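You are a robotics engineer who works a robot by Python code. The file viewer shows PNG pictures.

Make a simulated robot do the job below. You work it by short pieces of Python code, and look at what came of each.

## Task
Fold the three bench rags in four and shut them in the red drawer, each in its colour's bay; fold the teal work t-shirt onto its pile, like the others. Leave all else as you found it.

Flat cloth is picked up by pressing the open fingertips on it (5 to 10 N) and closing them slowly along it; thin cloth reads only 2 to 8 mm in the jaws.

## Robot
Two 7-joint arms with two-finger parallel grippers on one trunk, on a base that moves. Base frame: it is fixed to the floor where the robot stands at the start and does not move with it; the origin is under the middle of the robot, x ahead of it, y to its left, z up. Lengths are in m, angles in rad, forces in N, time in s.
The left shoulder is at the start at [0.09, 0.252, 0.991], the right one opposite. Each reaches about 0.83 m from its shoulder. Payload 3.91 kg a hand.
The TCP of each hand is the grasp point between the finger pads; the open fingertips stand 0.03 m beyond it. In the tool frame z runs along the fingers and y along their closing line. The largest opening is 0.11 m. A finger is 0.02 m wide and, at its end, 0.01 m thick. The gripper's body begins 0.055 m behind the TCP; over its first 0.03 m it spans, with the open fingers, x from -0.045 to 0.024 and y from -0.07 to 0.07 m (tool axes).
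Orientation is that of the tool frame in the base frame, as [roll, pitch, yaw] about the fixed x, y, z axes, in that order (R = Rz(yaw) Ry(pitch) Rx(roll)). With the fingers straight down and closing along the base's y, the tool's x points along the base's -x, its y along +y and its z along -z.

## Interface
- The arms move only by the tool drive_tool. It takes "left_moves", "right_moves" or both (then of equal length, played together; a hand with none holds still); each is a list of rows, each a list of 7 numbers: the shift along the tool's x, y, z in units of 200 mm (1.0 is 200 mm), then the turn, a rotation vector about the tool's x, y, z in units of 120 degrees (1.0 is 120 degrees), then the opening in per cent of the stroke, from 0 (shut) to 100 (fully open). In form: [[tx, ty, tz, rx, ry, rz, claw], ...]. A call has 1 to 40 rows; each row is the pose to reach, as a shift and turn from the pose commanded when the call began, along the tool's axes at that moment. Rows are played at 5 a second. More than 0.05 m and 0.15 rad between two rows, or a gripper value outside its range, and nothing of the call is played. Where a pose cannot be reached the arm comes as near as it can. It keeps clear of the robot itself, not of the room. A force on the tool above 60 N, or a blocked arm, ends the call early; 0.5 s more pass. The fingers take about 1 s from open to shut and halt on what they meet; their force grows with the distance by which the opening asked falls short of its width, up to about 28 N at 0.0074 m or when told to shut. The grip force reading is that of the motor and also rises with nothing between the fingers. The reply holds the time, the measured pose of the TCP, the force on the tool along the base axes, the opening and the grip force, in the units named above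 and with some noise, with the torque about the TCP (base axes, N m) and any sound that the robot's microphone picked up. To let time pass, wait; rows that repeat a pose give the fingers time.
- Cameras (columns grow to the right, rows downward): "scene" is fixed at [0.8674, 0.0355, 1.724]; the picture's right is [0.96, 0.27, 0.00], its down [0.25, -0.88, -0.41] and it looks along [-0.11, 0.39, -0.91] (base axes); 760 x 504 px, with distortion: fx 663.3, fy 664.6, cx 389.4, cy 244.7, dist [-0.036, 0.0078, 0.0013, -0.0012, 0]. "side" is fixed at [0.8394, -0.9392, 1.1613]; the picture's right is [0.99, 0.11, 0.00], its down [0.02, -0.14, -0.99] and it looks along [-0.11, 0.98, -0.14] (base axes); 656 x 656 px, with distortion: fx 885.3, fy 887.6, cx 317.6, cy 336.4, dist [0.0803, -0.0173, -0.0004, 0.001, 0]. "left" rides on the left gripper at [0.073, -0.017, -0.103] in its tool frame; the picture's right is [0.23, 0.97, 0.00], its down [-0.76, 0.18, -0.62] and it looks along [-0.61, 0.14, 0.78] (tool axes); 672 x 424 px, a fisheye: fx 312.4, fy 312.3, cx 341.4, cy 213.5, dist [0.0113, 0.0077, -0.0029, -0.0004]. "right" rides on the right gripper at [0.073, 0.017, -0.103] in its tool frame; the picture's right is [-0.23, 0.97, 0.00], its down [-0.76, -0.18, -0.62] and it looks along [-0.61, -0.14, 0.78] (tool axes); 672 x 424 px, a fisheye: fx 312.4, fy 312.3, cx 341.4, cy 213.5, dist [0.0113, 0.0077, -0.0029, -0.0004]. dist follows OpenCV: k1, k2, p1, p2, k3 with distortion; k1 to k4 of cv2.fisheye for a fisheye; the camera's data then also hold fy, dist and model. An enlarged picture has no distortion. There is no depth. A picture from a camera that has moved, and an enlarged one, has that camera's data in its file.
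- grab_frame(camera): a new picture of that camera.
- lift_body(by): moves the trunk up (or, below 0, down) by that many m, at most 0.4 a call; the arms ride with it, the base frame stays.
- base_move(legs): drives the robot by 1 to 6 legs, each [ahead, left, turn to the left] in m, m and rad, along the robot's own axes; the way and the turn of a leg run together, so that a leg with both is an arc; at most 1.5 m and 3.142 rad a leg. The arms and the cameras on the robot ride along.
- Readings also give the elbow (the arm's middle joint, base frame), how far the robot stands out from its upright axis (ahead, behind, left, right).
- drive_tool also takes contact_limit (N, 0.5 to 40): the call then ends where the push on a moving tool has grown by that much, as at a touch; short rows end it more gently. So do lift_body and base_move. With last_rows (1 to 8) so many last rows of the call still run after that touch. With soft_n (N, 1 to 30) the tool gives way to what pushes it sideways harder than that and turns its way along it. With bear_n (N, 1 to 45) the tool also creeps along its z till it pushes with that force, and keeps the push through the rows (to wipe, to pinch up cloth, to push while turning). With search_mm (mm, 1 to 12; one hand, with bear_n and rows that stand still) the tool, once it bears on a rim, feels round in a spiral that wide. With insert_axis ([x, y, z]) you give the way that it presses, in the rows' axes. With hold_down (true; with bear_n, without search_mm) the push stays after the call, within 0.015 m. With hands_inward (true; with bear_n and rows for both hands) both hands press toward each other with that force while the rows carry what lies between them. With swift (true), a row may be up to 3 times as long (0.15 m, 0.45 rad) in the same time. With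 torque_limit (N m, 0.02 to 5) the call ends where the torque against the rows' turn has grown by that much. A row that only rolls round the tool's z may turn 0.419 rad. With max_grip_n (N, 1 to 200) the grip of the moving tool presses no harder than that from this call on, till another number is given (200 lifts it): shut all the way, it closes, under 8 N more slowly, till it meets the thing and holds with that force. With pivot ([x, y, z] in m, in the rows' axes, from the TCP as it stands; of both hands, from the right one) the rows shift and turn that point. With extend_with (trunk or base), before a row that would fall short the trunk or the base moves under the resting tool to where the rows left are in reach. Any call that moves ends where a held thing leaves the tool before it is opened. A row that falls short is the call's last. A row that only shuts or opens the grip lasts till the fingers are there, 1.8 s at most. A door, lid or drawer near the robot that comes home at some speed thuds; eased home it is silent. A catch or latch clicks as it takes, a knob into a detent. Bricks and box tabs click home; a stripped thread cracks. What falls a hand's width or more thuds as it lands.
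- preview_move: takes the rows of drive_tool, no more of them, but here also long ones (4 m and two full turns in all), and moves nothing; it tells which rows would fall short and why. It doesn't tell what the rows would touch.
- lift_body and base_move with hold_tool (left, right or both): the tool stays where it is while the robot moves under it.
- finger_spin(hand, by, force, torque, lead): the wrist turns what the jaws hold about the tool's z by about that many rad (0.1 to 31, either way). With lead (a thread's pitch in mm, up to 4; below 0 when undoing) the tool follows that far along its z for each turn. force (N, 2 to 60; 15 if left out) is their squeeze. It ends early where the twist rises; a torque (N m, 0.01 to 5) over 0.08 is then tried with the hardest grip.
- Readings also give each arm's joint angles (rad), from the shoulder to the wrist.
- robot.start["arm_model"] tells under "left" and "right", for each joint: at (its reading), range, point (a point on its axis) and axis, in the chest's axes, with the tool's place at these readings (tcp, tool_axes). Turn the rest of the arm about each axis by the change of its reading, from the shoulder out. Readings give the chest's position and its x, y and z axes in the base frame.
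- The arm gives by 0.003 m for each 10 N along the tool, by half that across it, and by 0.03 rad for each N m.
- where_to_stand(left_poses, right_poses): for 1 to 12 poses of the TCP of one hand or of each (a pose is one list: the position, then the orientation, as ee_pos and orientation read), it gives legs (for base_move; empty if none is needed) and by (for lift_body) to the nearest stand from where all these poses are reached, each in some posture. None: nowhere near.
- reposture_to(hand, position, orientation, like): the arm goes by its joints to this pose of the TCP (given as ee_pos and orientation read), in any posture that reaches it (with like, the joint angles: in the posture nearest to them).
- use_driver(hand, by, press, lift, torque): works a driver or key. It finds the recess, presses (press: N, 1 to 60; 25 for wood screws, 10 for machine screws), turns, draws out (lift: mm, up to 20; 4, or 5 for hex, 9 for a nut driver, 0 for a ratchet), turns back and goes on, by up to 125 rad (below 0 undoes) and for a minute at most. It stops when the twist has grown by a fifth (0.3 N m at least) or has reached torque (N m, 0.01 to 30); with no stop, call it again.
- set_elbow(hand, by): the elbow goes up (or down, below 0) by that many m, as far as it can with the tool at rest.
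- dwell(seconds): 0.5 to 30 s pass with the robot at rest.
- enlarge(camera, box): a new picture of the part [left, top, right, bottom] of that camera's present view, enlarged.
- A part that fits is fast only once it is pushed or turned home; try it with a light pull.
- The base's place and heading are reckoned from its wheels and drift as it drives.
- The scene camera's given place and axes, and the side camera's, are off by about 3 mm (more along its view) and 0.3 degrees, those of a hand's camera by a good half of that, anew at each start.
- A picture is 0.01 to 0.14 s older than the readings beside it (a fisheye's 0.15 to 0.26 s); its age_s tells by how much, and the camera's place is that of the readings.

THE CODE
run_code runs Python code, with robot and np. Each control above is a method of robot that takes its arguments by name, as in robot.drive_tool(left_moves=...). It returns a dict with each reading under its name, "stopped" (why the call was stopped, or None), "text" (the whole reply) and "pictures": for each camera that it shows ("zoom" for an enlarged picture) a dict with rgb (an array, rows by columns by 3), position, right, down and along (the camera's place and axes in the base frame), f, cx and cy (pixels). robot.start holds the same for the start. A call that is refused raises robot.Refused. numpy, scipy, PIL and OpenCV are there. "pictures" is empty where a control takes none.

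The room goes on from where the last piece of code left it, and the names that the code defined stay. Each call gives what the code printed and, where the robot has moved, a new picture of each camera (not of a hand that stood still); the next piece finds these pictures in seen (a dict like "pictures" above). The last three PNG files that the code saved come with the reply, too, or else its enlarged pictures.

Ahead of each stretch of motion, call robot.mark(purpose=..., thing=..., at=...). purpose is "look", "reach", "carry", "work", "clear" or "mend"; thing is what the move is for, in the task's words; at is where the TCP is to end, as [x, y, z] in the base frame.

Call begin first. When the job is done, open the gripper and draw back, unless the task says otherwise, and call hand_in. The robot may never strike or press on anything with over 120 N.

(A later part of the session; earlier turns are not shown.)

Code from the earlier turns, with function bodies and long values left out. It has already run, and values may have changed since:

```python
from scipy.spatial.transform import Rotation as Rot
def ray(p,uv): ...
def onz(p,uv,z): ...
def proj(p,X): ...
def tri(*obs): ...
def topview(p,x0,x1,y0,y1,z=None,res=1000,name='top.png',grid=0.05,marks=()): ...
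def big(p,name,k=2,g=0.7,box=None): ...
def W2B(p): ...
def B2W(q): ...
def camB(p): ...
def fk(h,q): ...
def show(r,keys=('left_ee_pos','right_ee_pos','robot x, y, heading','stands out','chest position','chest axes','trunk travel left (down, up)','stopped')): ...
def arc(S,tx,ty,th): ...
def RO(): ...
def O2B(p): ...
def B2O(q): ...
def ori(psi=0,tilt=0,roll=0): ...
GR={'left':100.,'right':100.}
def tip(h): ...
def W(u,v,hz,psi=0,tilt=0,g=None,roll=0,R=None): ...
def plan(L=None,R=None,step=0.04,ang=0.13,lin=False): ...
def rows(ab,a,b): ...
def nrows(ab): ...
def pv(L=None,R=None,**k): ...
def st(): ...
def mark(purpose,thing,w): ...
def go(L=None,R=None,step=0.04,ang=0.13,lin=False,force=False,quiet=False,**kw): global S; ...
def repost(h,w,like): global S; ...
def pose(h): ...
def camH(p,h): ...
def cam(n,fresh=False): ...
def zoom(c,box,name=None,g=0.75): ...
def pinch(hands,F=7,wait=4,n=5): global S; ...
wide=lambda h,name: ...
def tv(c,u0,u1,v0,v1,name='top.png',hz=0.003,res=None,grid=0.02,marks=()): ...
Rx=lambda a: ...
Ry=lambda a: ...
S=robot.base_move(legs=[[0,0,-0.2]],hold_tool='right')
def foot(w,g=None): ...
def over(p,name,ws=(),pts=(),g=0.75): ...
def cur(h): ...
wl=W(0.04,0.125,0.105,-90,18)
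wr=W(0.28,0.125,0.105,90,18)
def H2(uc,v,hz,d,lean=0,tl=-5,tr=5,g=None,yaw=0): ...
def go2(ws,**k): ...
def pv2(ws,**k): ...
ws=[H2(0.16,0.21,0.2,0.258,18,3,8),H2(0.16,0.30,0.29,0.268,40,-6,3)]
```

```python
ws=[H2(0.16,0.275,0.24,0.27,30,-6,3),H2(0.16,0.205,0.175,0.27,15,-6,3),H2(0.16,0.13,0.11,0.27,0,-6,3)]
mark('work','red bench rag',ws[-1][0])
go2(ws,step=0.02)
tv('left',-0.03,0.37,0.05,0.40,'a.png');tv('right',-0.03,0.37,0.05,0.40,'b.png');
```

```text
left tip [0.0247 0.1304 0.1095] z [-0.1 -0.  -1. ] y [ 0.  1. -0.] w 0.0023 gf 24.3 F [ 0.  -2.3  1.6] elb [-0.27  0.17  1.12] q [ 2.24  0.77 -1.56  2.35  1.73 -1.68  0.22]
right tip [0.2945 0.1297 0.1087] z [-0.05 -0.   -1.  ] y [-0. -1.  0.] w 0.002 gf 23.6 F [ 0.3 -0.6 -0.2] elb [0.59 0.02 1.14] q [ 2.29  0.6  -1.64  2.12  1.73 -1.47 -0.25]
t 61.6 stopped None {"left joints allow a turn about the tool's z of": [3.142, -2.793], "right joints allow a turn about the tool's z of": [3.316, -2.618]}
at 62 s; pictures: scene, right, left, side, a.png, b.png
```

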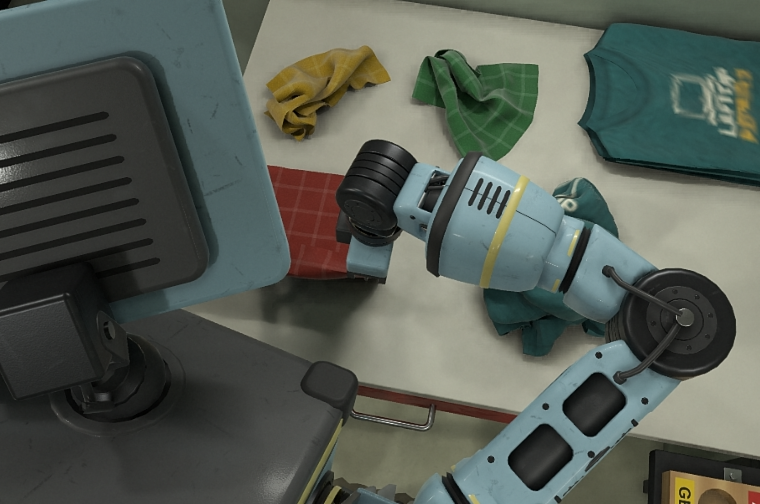

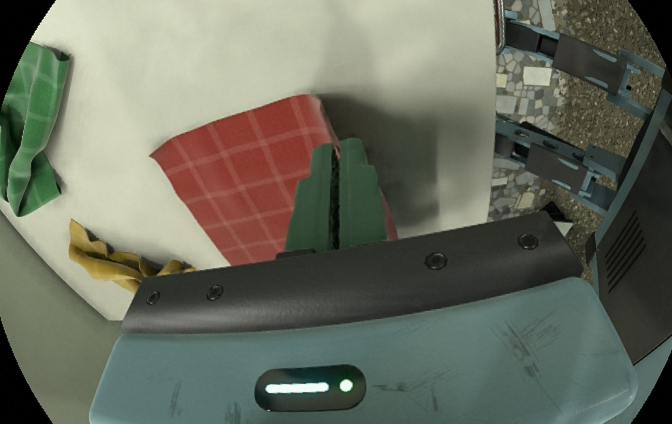

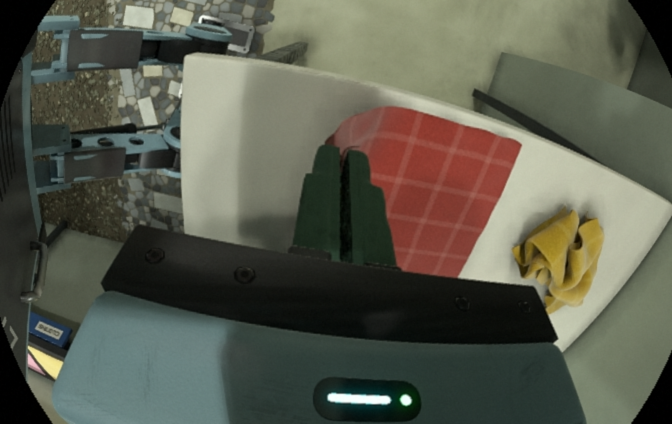

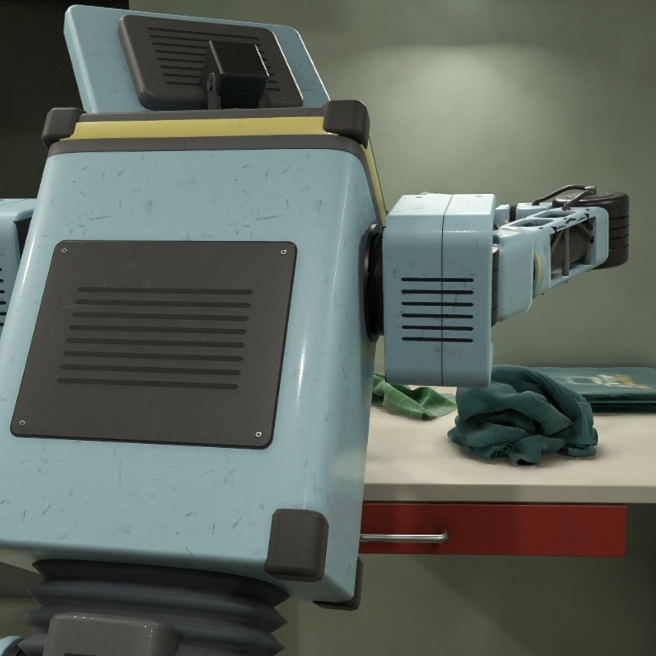

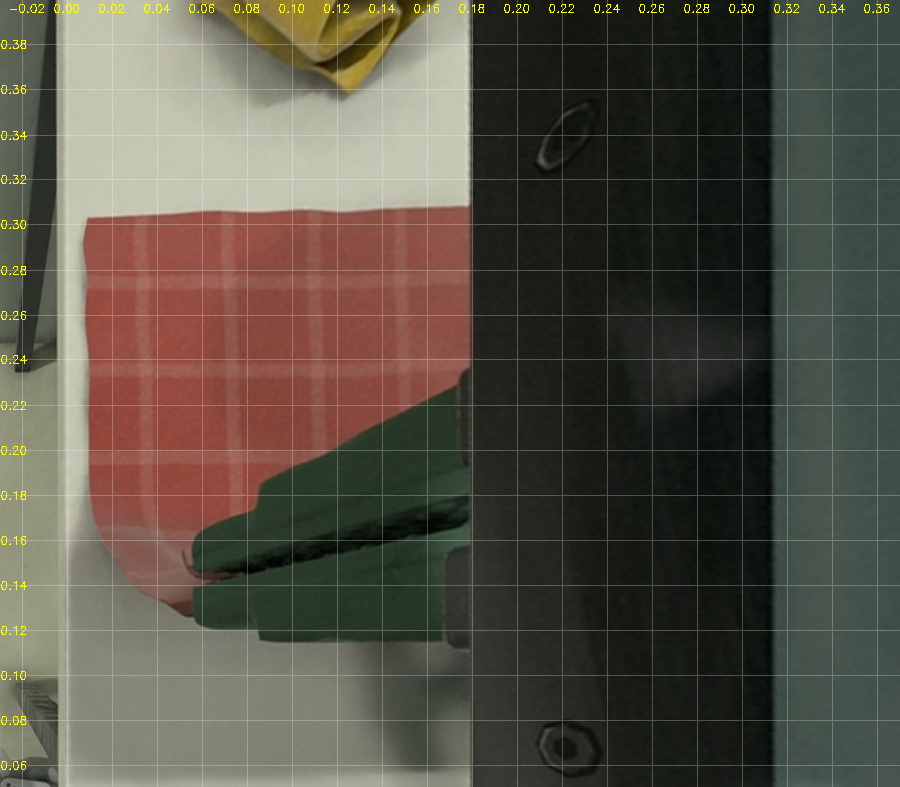

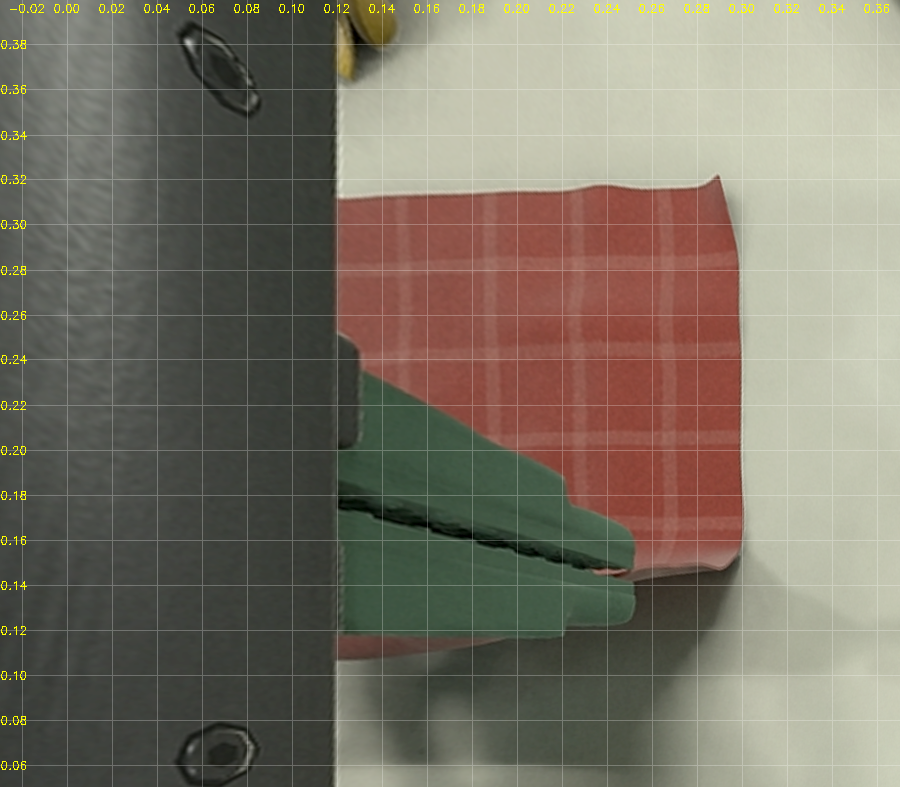

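```python
Ls=[W(0.022,0.165,0.092,-90,-6),W(0.019,0.215,0.06,-90,-6),W(0.018,0.248,0.008,-90,-6)]
Rs=[W(0.295,0.178,0.10,90,3),W(0.296,0.235,0.068,90,5),W(0.297,0.272,0.009,90,8)]
mark('work','red bench rag',Ls[-1])
go(Ls,Rs,step=0.018)
mark('clear','red bench rag',W(0.02,0.25,0.09,-90,0))
go([W(0.018,0.258,0.007,-90,-6,0.02),W(0.018,0.272,0.008,-90,-6,0.048),W(0.016,0.272,0.04,-90,-4),W(0.02,0.25,0.10,-90,5)],[W(0.297,0.282,0.008,90,8,0.02),W(0.297,0.294,0.009,90,8,0.044),W(0.30,0.294,0.04,90,8),W(0.30,0.26,0.10,90,10)],step=[0.005,0.005,0.02,0.03])
tv('left',-0.03,0.37,0.05,0.40,'a.png');tv('right',-0.03,0.37,0.05,0.40,'b.png');
```

```text
left tip [0.0173 0.2487 0.0076] z [-0.11  0.01 -0.99] y [0.   1.   0.01] w 0.0023 gf 24.8 F [-0.1 -2.1  1.3] elb [-0.27  0.17  1.07] q [ 2.02  0.75 -1.67  1.95  1.43 -1.56 -0.16]
right tip [0.2974 0.2732 0.0098] z [-0.13  0.01 -0.99] y [-0.   -1.   -0.01] w 0.002 gf 23.6 F [ 0.4 -0.8  0.1] elb [0.54 0.06 1.07] q [ 2.05  0.41 -1.69  1.52  1.61 -1.32 -0.68]
t 64.6 stopped None {"left joints allow a turn about the tool's z of": [2.793, -3.142], "right joints allow a turn about the tool's z of": [3.665, -2.269]}
left tip [0.0203 0.25   0.1005] z [ 0.09 -0.01 -1.  ] y [ 0.    1.   -0.01] w 0.0484 gf 0.1 F [ 1.  -2.5  2.4] elb [-0.3   0.15  1.09] q [ 2.1   0.88 -1.49  2.    1.63 -1.56 -0.23]
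right tip [0.3001 0.2599 0.0998] z [-0.18 -0.   -0.98] y [-0. -1.  0.] w 0.0444 gf 0.1 F [ 0.4 -0.6  0. ] elb [0.56 0.05 1.11] q [ 2.16  0.48 -1.59  1.6   1.74 -1.44 -0.66]
t 66.9 stopped None {"left joints allow a turn about the tool's z of": [2.618, -3.142], "right joints allow a turn about the tool's z of": [3.665, -2.269]}
at 67 s; pictures: scene, right, left, side, a.png, b.png
```

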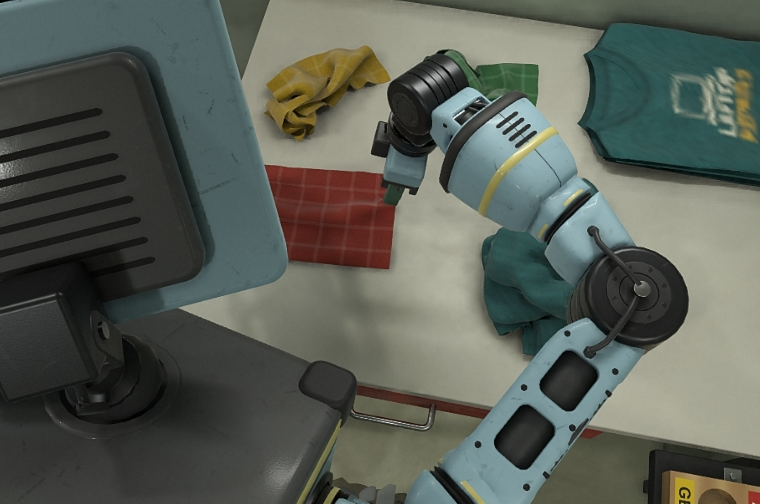

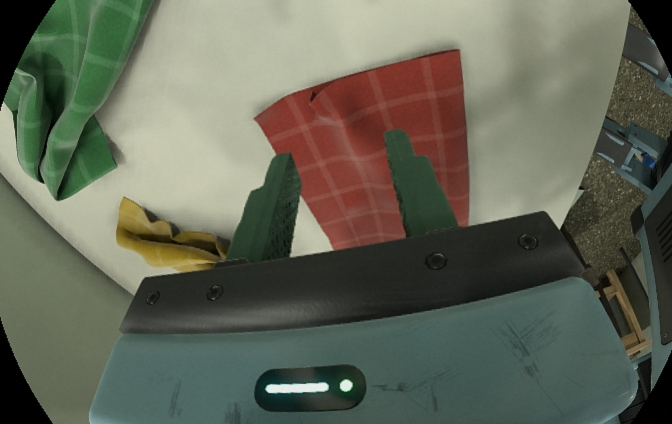

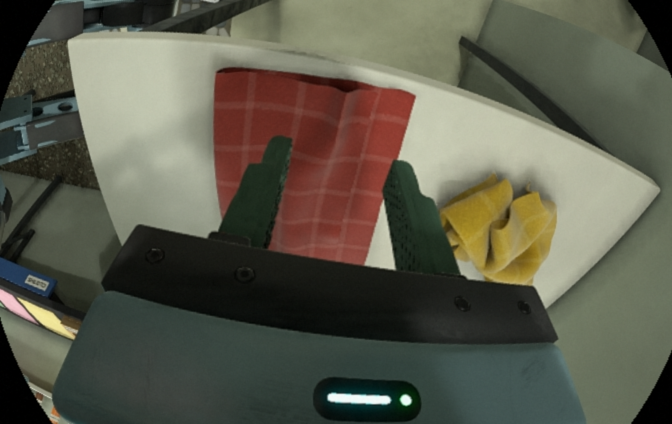

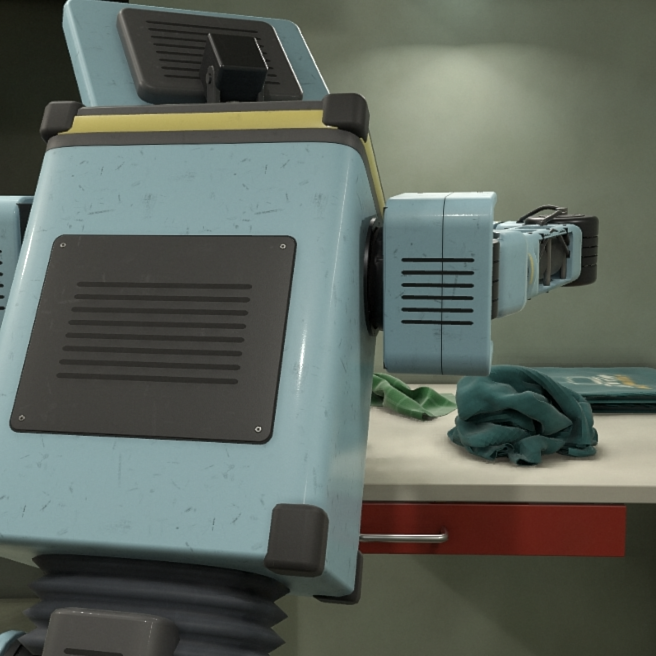

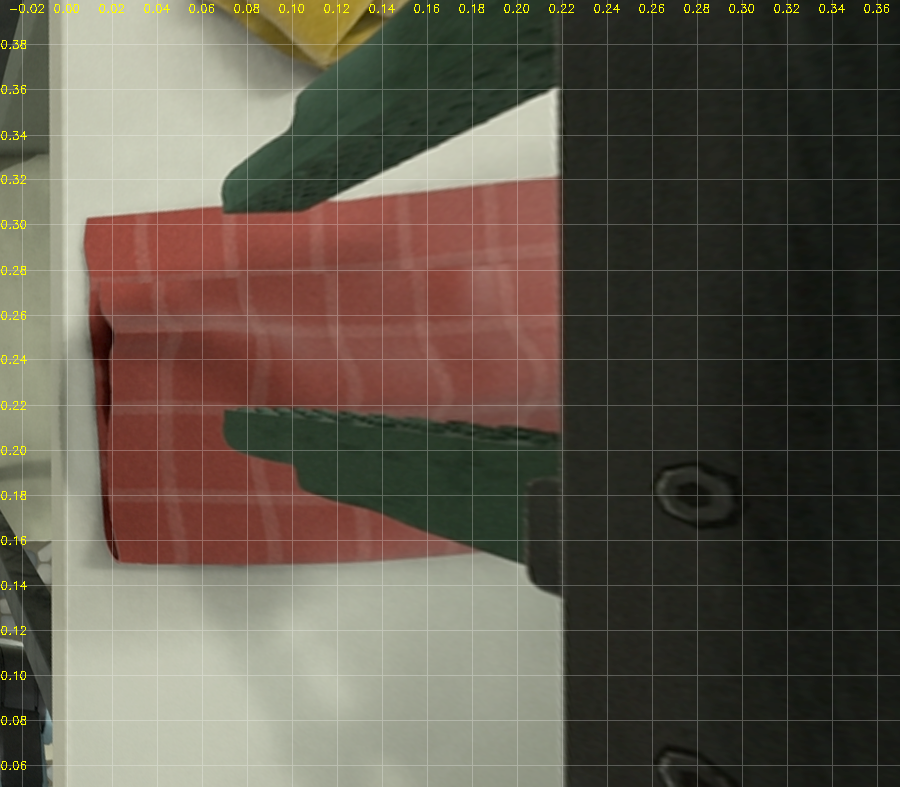

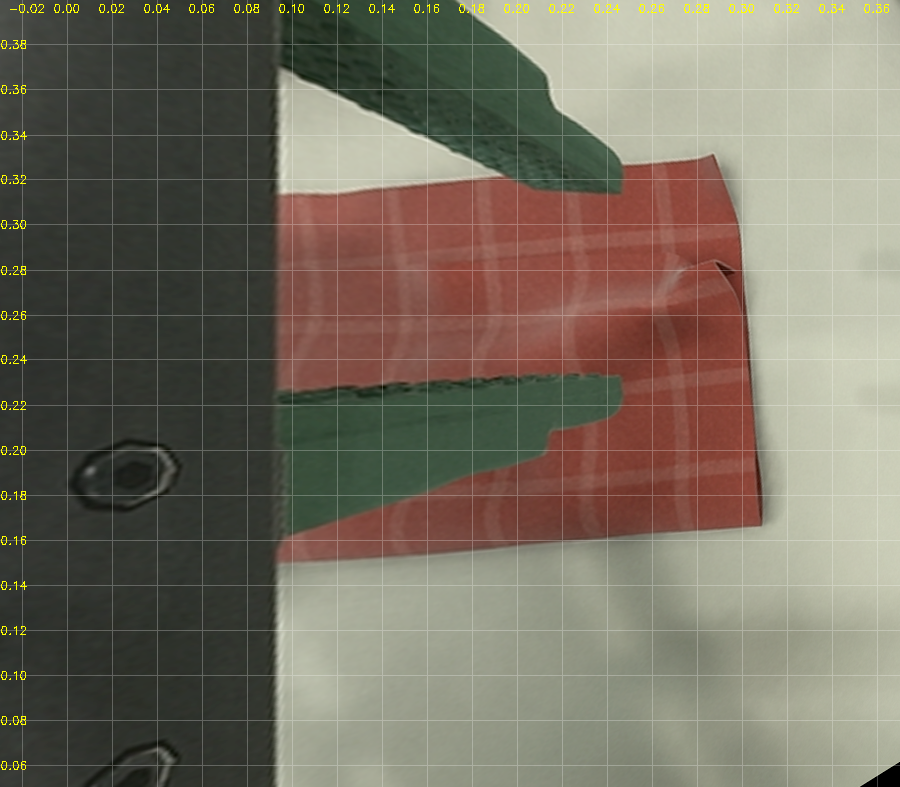

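```python
zoom('left',[270,50,430,190],'a');zoom('right',[240,50,400,190],'b');tv('scene',0.08,0.36,0.12,0.36,'c.png');
```

```text
at 67 s; pictures: a.png, b.png, c.png
```

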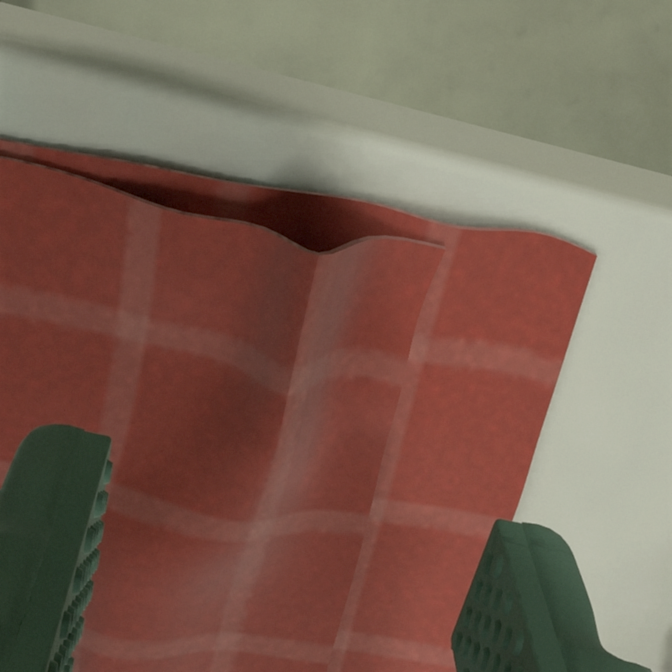

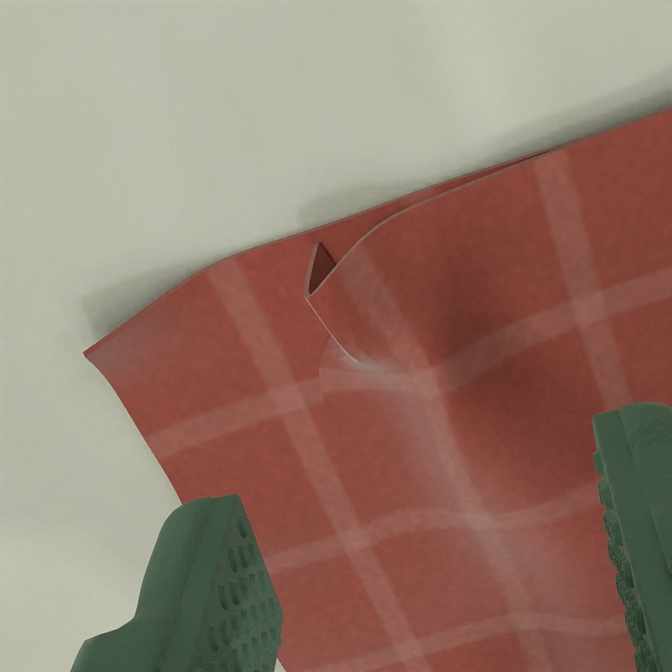

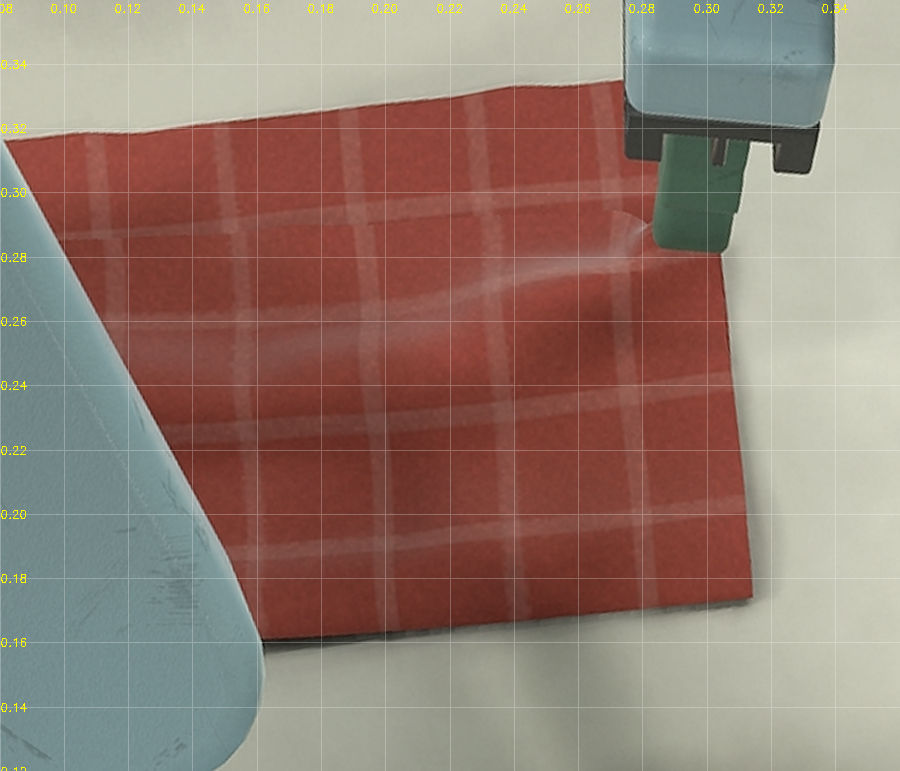

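```python
wl=W(0.028,0.251,0.004,-90,0,0.04);wr=W(0.258,0.265,0.004,90,0,0.04)
mark('mend','red bench rag',wl)
go([W(0.028,0.251,0.03,-90,0,0.04),wl],[W(0.258,0.265,0.03,90,0,0.04),wr],step=[0.03,0.012])
zoom('left',[240,60,440,260],'a');zoom('right',[240,60,440,260],'b');
```

```text
left tip [0.0276 0.2515 0.004 ] z [-0. -0. -1.] y [-0.  1. -0.] w 0.0394 gf 0.1 F [ 0.5 -2.3  1.7] elb [-0.28  0.16  1.06] q [ 1.98  0.79 -1.63  1.95  1.44 -1.47 -0.19]
right tip [0.2586 0.2658 0.0041] z [ 0.  0. -1.] y [ 0.01 -1.   -0.  ] w 0.0403 gf 0.1 F [ 0.5 -0.7  0.3] elb [0.5  0.08 1.08] q [ 2.08  0.26 -1.75  1.49  1.56 -1.39 -0.55]
t 68.6 stopped None {"left joints allow a turn about the tool's z of": [2.793, -3.142], "right joints allow a turn about the tool's z of": [3.491, -2.443]}
at 69 s; pictures: scene, right, left, side, a.png, b.png
```

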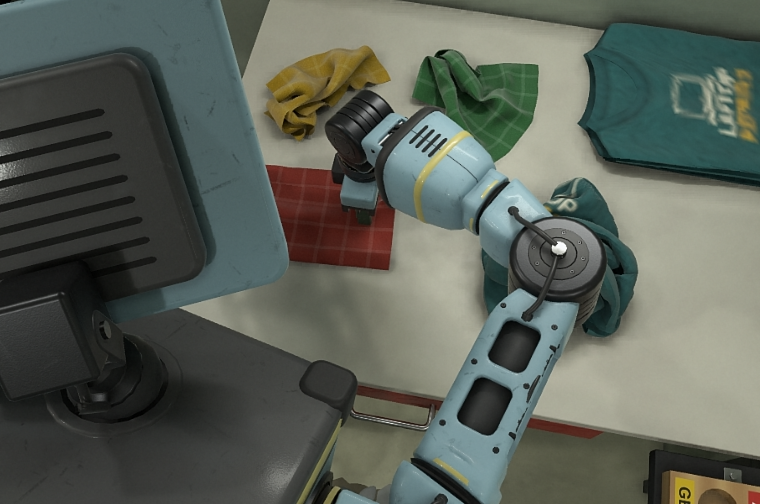

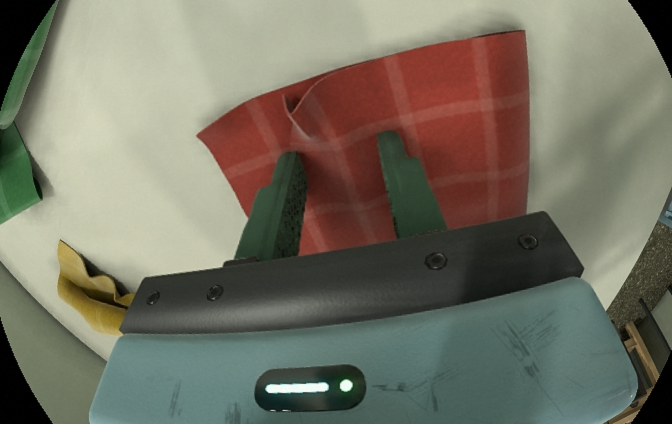

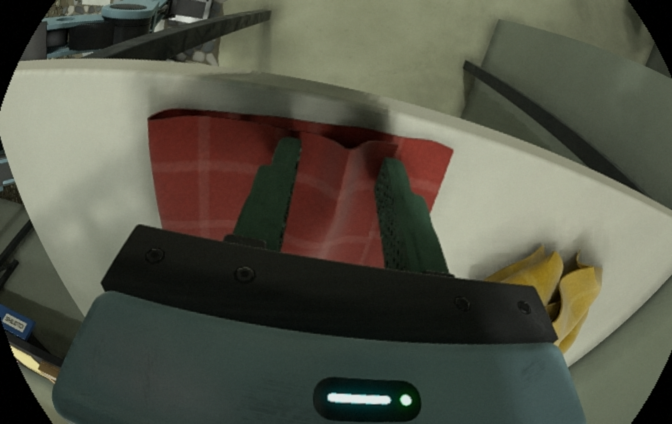

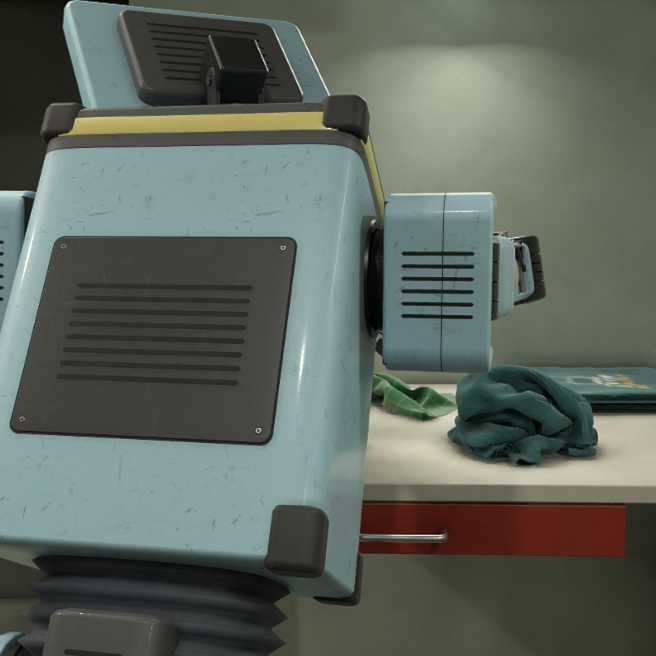

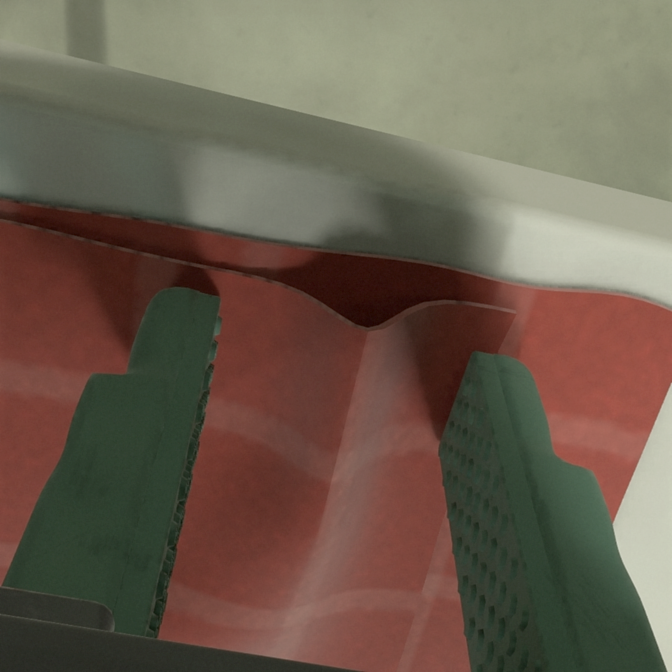

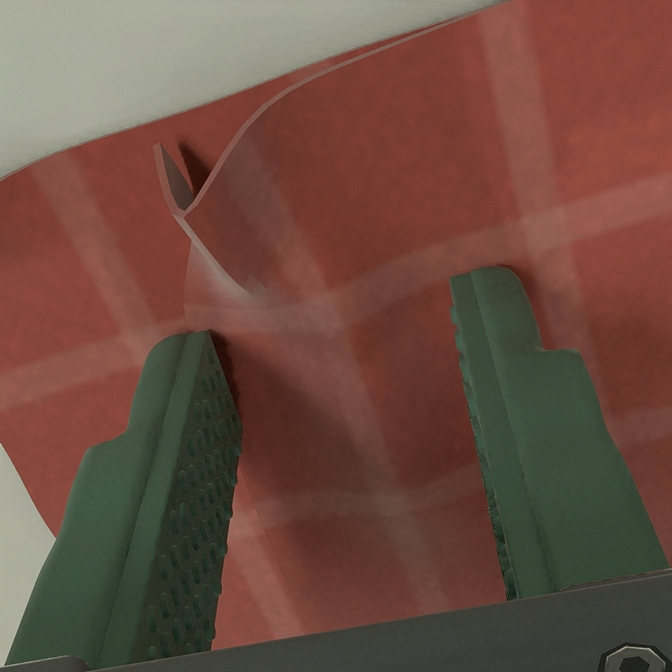

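```python
def slowclose(L=None,R=None,n=7):
    global S
    ab={}
    for h,w in(('left',L),('right',R)):
        if w is None: continue
        p,Rm=pose(h);ps=np.array([p]+[w[0]]*(n+3));rs=Rot.from_matrix([Rm]+[w[1]]*(n+3))
        ab[h]=(ps,rs,np.r_[GR[h],GR[h],GR[h],np.linspace(GR[h],0,n+1)[1:],0]);GR[h]=0.
    S=robot.drive_tool(**rows(ab,0,n+3));st()
slowclose(W(0.028,0.251,0.0012,-90,0),W(0.258,0.265,0.003,90,0))
zoom('left',[240,60,440,260],'a');zoom('right',[240,60,440,260],'b');
```

```text
left tip [0.0284 0.2506 0.0031] z [ 0.01  0.01 -1.  ] y [-0.    1.    0.01] w 0.0055 gf 3.5 F [ 0.2 -1.9  5.8] elb [-0.28  0.16  1.06] q [ 1.98  0.79 -1.63  1.96  1.43 -1.46 -0.19]
right tip [0.2572 0.2643 0.0037] z [ 0.  0. -1.] y [-0. -1. -0.] w 0.0067 gf 3.0 F [ 0.8 -1.5  3.2] elb [0.5  0.08 1.08] q [ 2.08  0.26 -1.74  1.49  1.56 -1.39 -0.53]
t 76.6 stopped None {'left_mean force': [0.47, -2.01, 5.84], 'right_mean force': [0.85, -1.05, 3.04], "left joints allow a turn about the tool's z of": [2.793, -3.142], "right joints allow a turn about the tool's z of": [3.491, -2.443]}
at 77 s; pictures: scene, right, left, side, a.png, b.png
```

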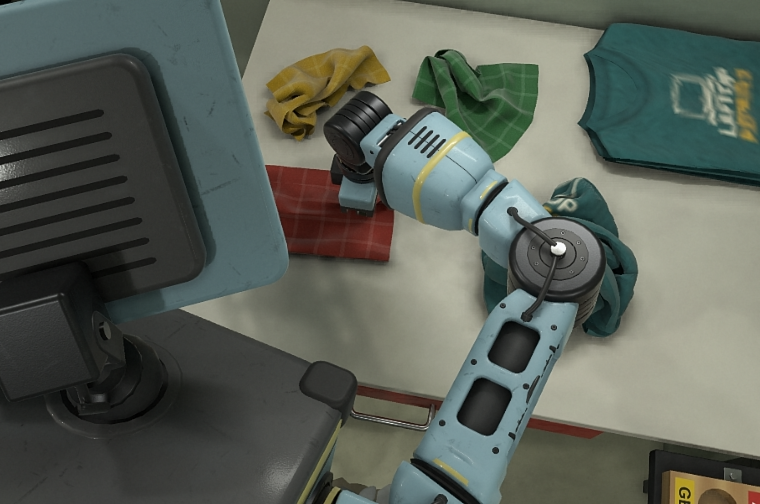

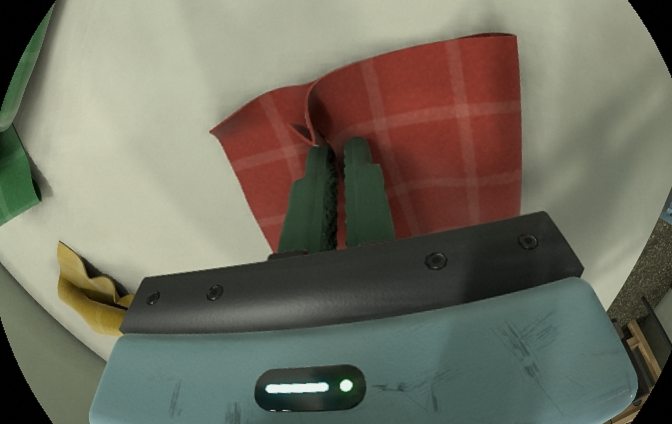

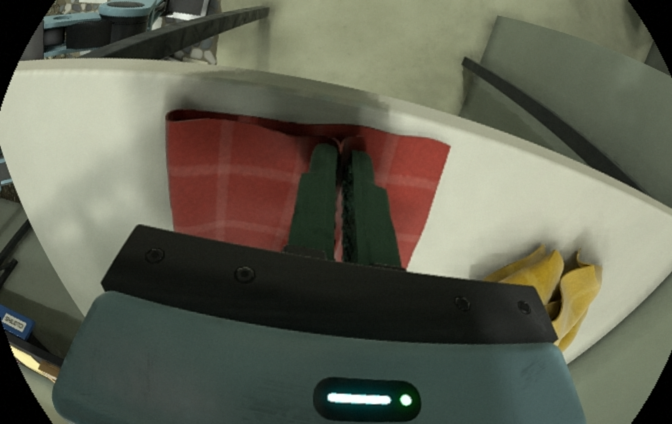

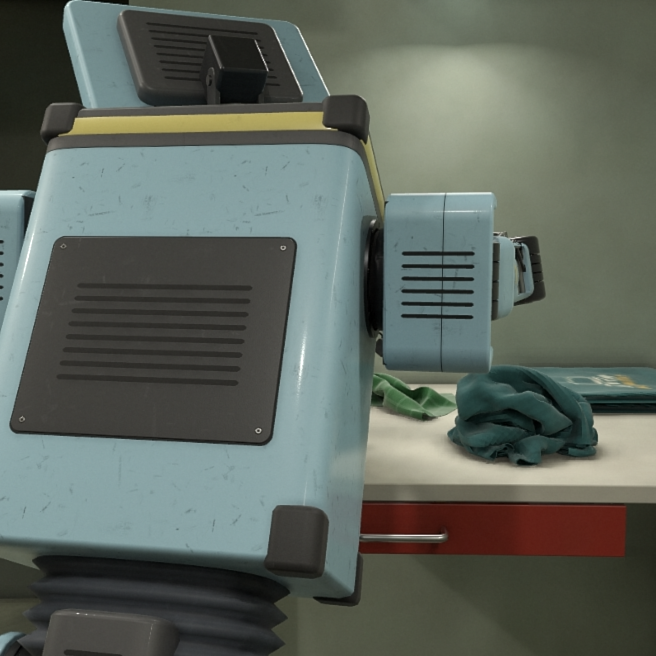

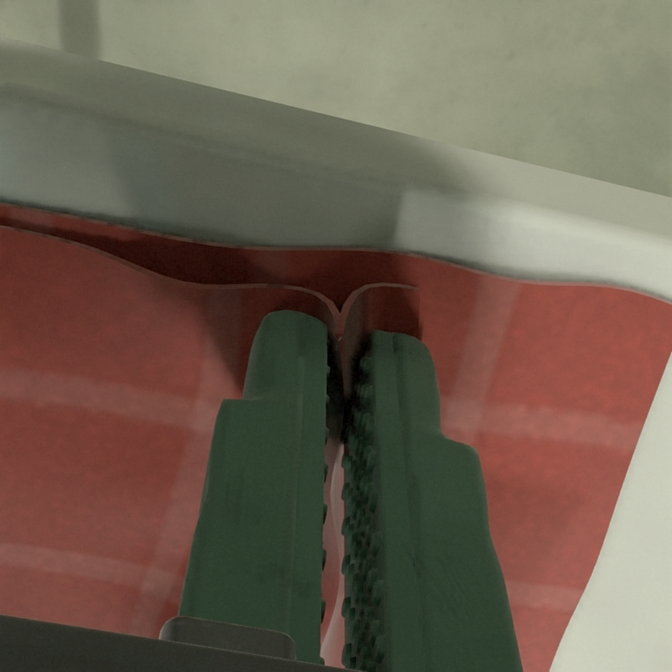

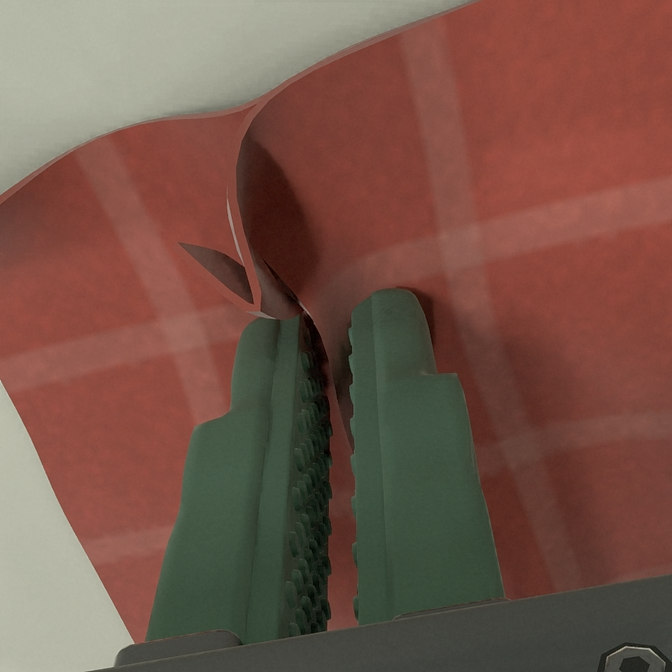

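```python
print(S['text'])
S=robot.drive_tool(left_moves=[[0]*7]*2,right_moves=[[0]*7]*2);st()
```

```text
clock: 76.6
left_ee_pos: [0.4591, 0.4479, 0.8311]
left_orientation: [3.134, 0.007, -3.025]
left_wrist_force: [0.4, -1.9, 5.8]
left_mean force: [0.47, -2.01, 5.84]
left_torque: [0.3, 0.11, -0.02]
left_width: 0.0055
left_finger_force: 3.5
left_joint angles: [1.976, 0.794, -1.63, 1.958, 1.426, -1.459, -0.19]
left_elbow: [0.1762, 0.3258, 1.0571]
right_ee_pos: [0.6933, 0.4851, 0.8317]
right_orientation: [-3.138, -0.003, 0.112]
right_wrist_force: [1.0, -1.4, 3.2]
right_mean force: [0.85, -1.05, 3.04]
right_torque: [-0.08, 0.09, -0.1]
right_width: 0.0067
right_finger_force: 3.0
right_joint angles: [2.077, 0.257, -1.745, 1.494, 1.559, -1.389, -0.531]
right_elbow: [0.956, 0.3339, 1.0781]
left joints allow a turn about the tool's z of: [2.793, -3.142]
right joints allow a turn about the tool's z of: [3.491, -2.443]
trunk travel left (down, up): [-0.355, 0.159]
robot x, y, heading: [0.6148, -0.0363, 1.475]
stands out: [0.59, 0.3, 0.53, 0.38]
chest position: [0.6194, 0.016, 1.1009]
chest axes: [[0.0754, 0.8592, -0.506], [-0.9962, 0.0875, 0.0001], [0.0444, 0.5041, 0.8625]]
left tip [0.0284 0.2506 0.0031] z [ 0.01  0.01 -1.  ] y [-0.    1.    0.01] w 0.0055 gf 3.2 F [ 0.3 -1.9  5.8] elb [-0.28  0.16  1.06] q [ 1.98  0.79 -1.63  1.96  1.43 -1.46 -0.19]
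right tip [0.2572 0.2643 0.0037] z [ 0.  0. -1.] y [-0. -1. -0.] w 0.0067 gf 3.3 F [ 0.8 -1.5  3.3] elb [0.5  0.08 1.08] q [ 2.08  0.26 -1.74  1.49  1.56 -1.39 -0.53]
t 77.1 stopped None {'left_mean force': [0.42, -1.83, 5.74], 'right_mean force': [0.94, -1.4, 3.31], "left joints allow a turn about the tool's z of": [2.793, -3.142], "right joints allow a turn about the tool's z of": [3.491, -2.443]}
at 77 s; pictures: scene, side
```

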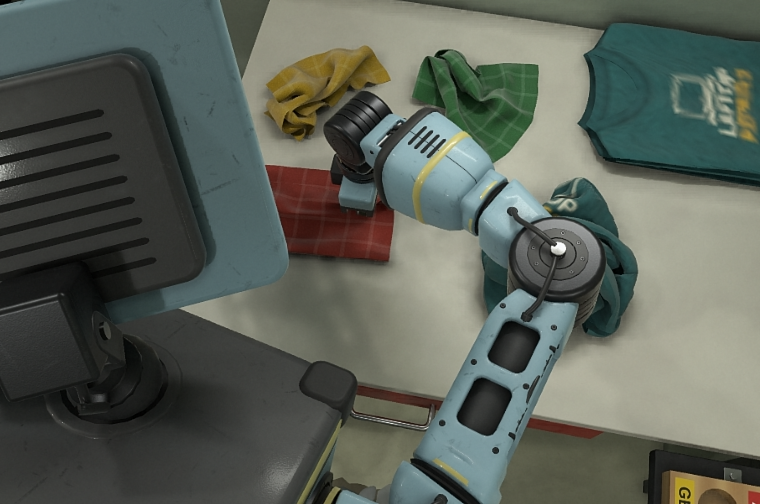

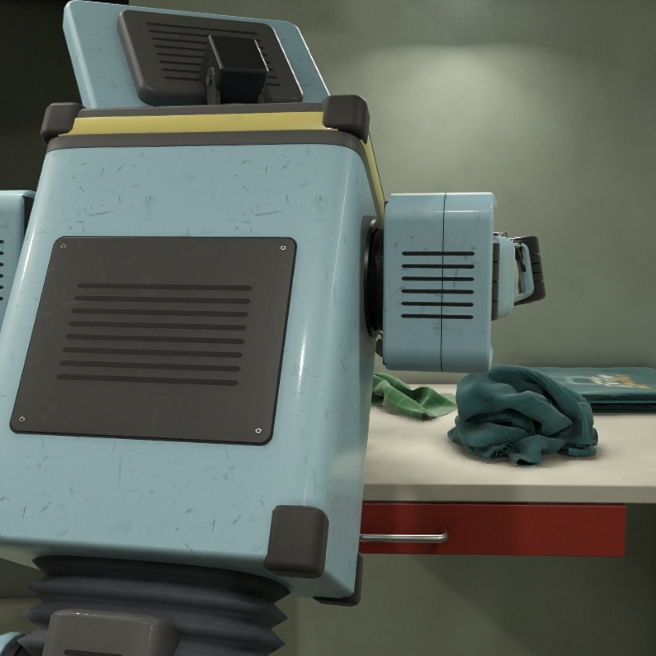

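```python
r=[[0]*6+[9],[0]*7,[0]*7]
S=robot.drive_tool(left_moves=r,right_moves=r);st()
zoom('left',[240,60,440,260],'a');zoom('right',[240,60,440,260],'b');
```

```text
left tip [0.0282 0.2511 0.0035] z [ 0.    0.01 -1.  ] y [-0.    1.    0.01] w 0.0026 gf 13.5 F [ 0.4 -2.5  2.2] elb [-0.28  0.16  1.06] q [ 1.98  0.79 -1.63  1.96  1.43 -1.46 -0.19]
right tip [0.2578 0.2644 0.0036] z [ 0.  0. -1.] y [-0. -1. -0.] w 0.0026 gf 12.5 F [ 0.4 -0.7  2.9] elb [0.5  0.08 1.08] q [ 2.08  0.26 -1.74  1.49  1.56 -1.39 -0.53]
t 83.3 stopped None {'left_mean force': [0.82, -2.44, 2.39], 'right_mean force': [0.59, -0.71, 2.83], "left joints allow a turn about the tool's z of": [2.793, -3.142], "right joints allow a turn about the tool's z of": [3.491, -2.443]}
at 83 s; pictures: scene, right, side, a.png, b.png
```

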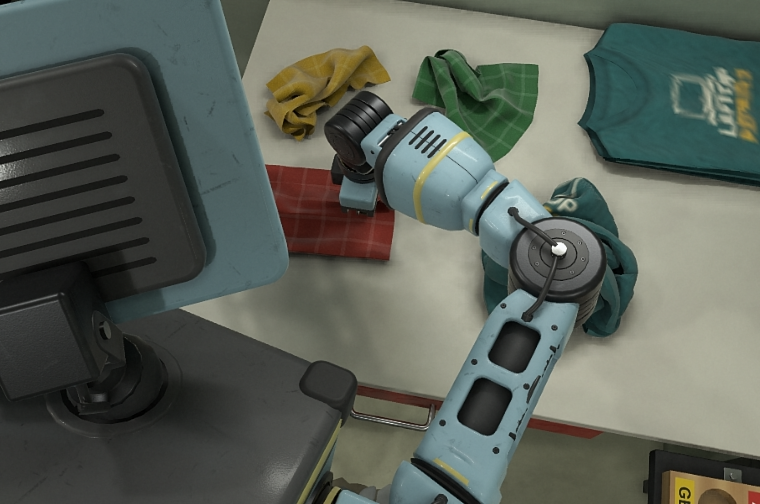

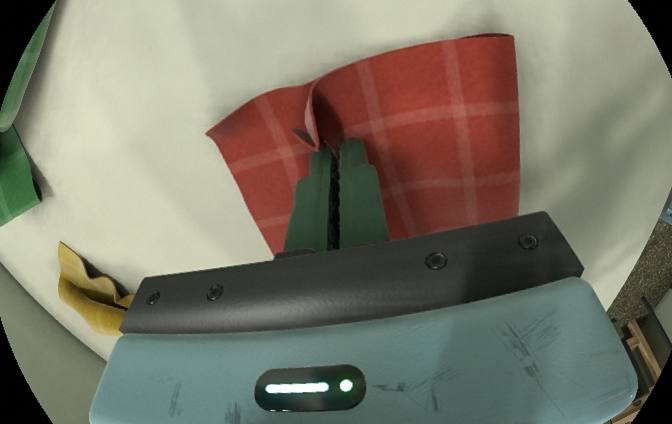

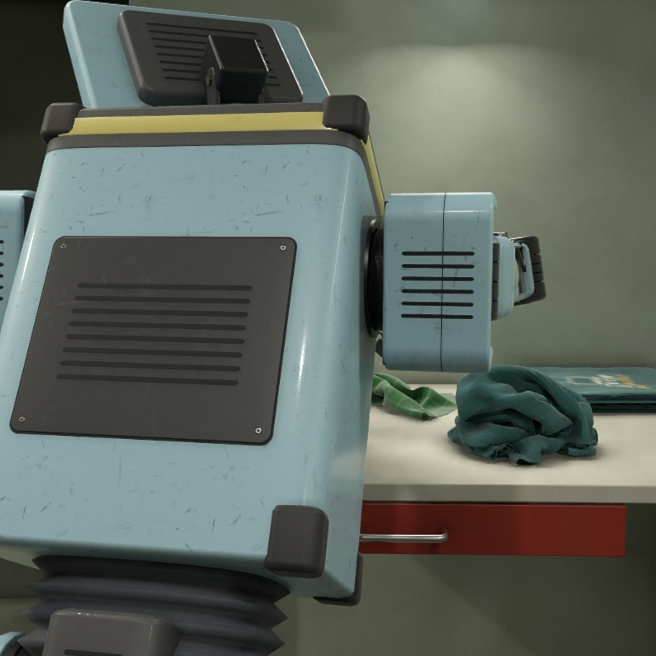

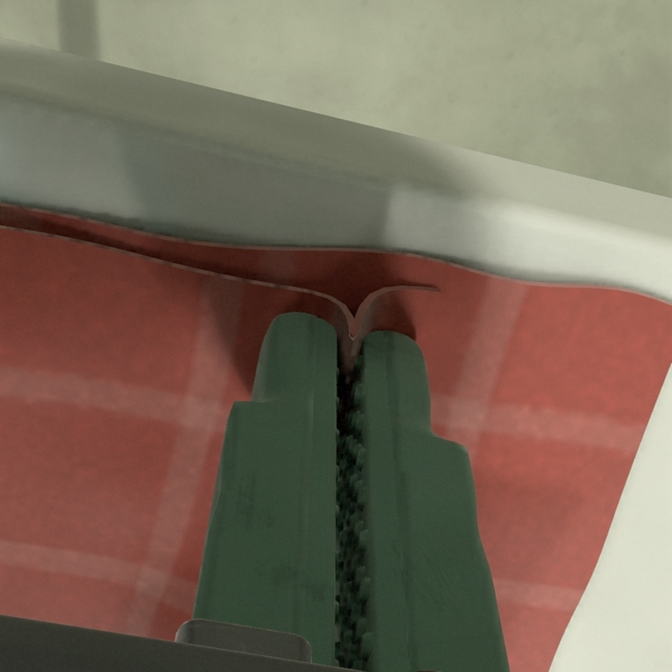

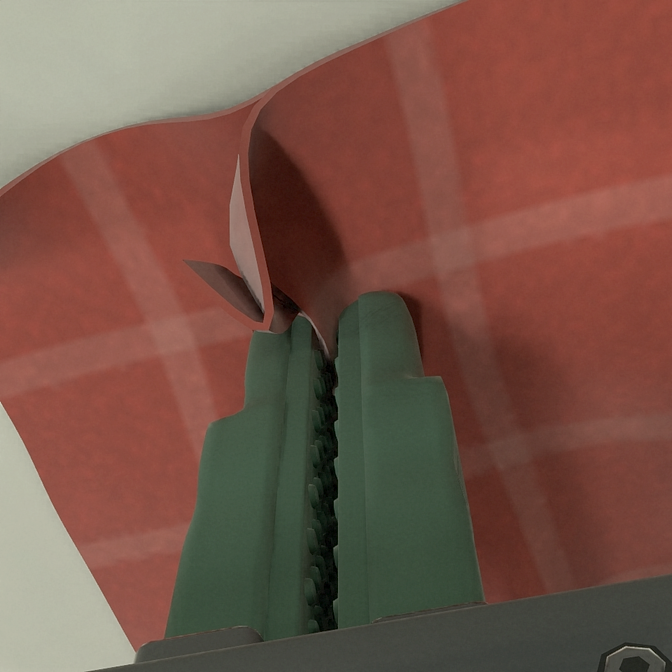

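```python
mark('mend','red bench rag',W(0.028,0.275,0.02,-90,0))
go([W(0.028,0.255,0.03,-90,0),W(0.025,0.272,0.022,-90,0)],[W(0.258,0.27,0.03,90,0),W(0.256,0.292,0.022,90,0)],step=0.012)
tv('left',-0.03,0.2,0.13,0.36,'a.png');tv('right',0.13,0.36,0.13,0.36,'b.png');zoom('right',[180,40,440,260],'c');
```

```text
left tip [0.0252 0.2718 0.0199] z [ 0.   -0.01 -1.  ] y [-0.    1.   -0.01] w 0.0026 gf 13.9 F [ 0.5 -2.2  1.6] elb [-0.28  0.17  1.06] q [ 2.    0.78 -1.6   1.88  1.48 -1.5  -0.26]
right tip [0.2555 0.2924 0.0216] z [-0.   -0.01 -1.  ] y [-0.   -1.    0.01] w 0.0026 gf 12.5 F [ 0.6 -1.2  0.2] elb [0.48 0.09 1.08] q [ 2.09  0.21 -1.7   1.35  1.59 -1.44 -0.63]
t 84.8 stopped None {"left joints allow a turn about the tool's z of": [2.618, -3.316], "right joints allow a turn about the tool's z of": [3.665, -2.269]}
at 85 s; pictures: scene, right, left, side, a.png, b.png, c.png
```

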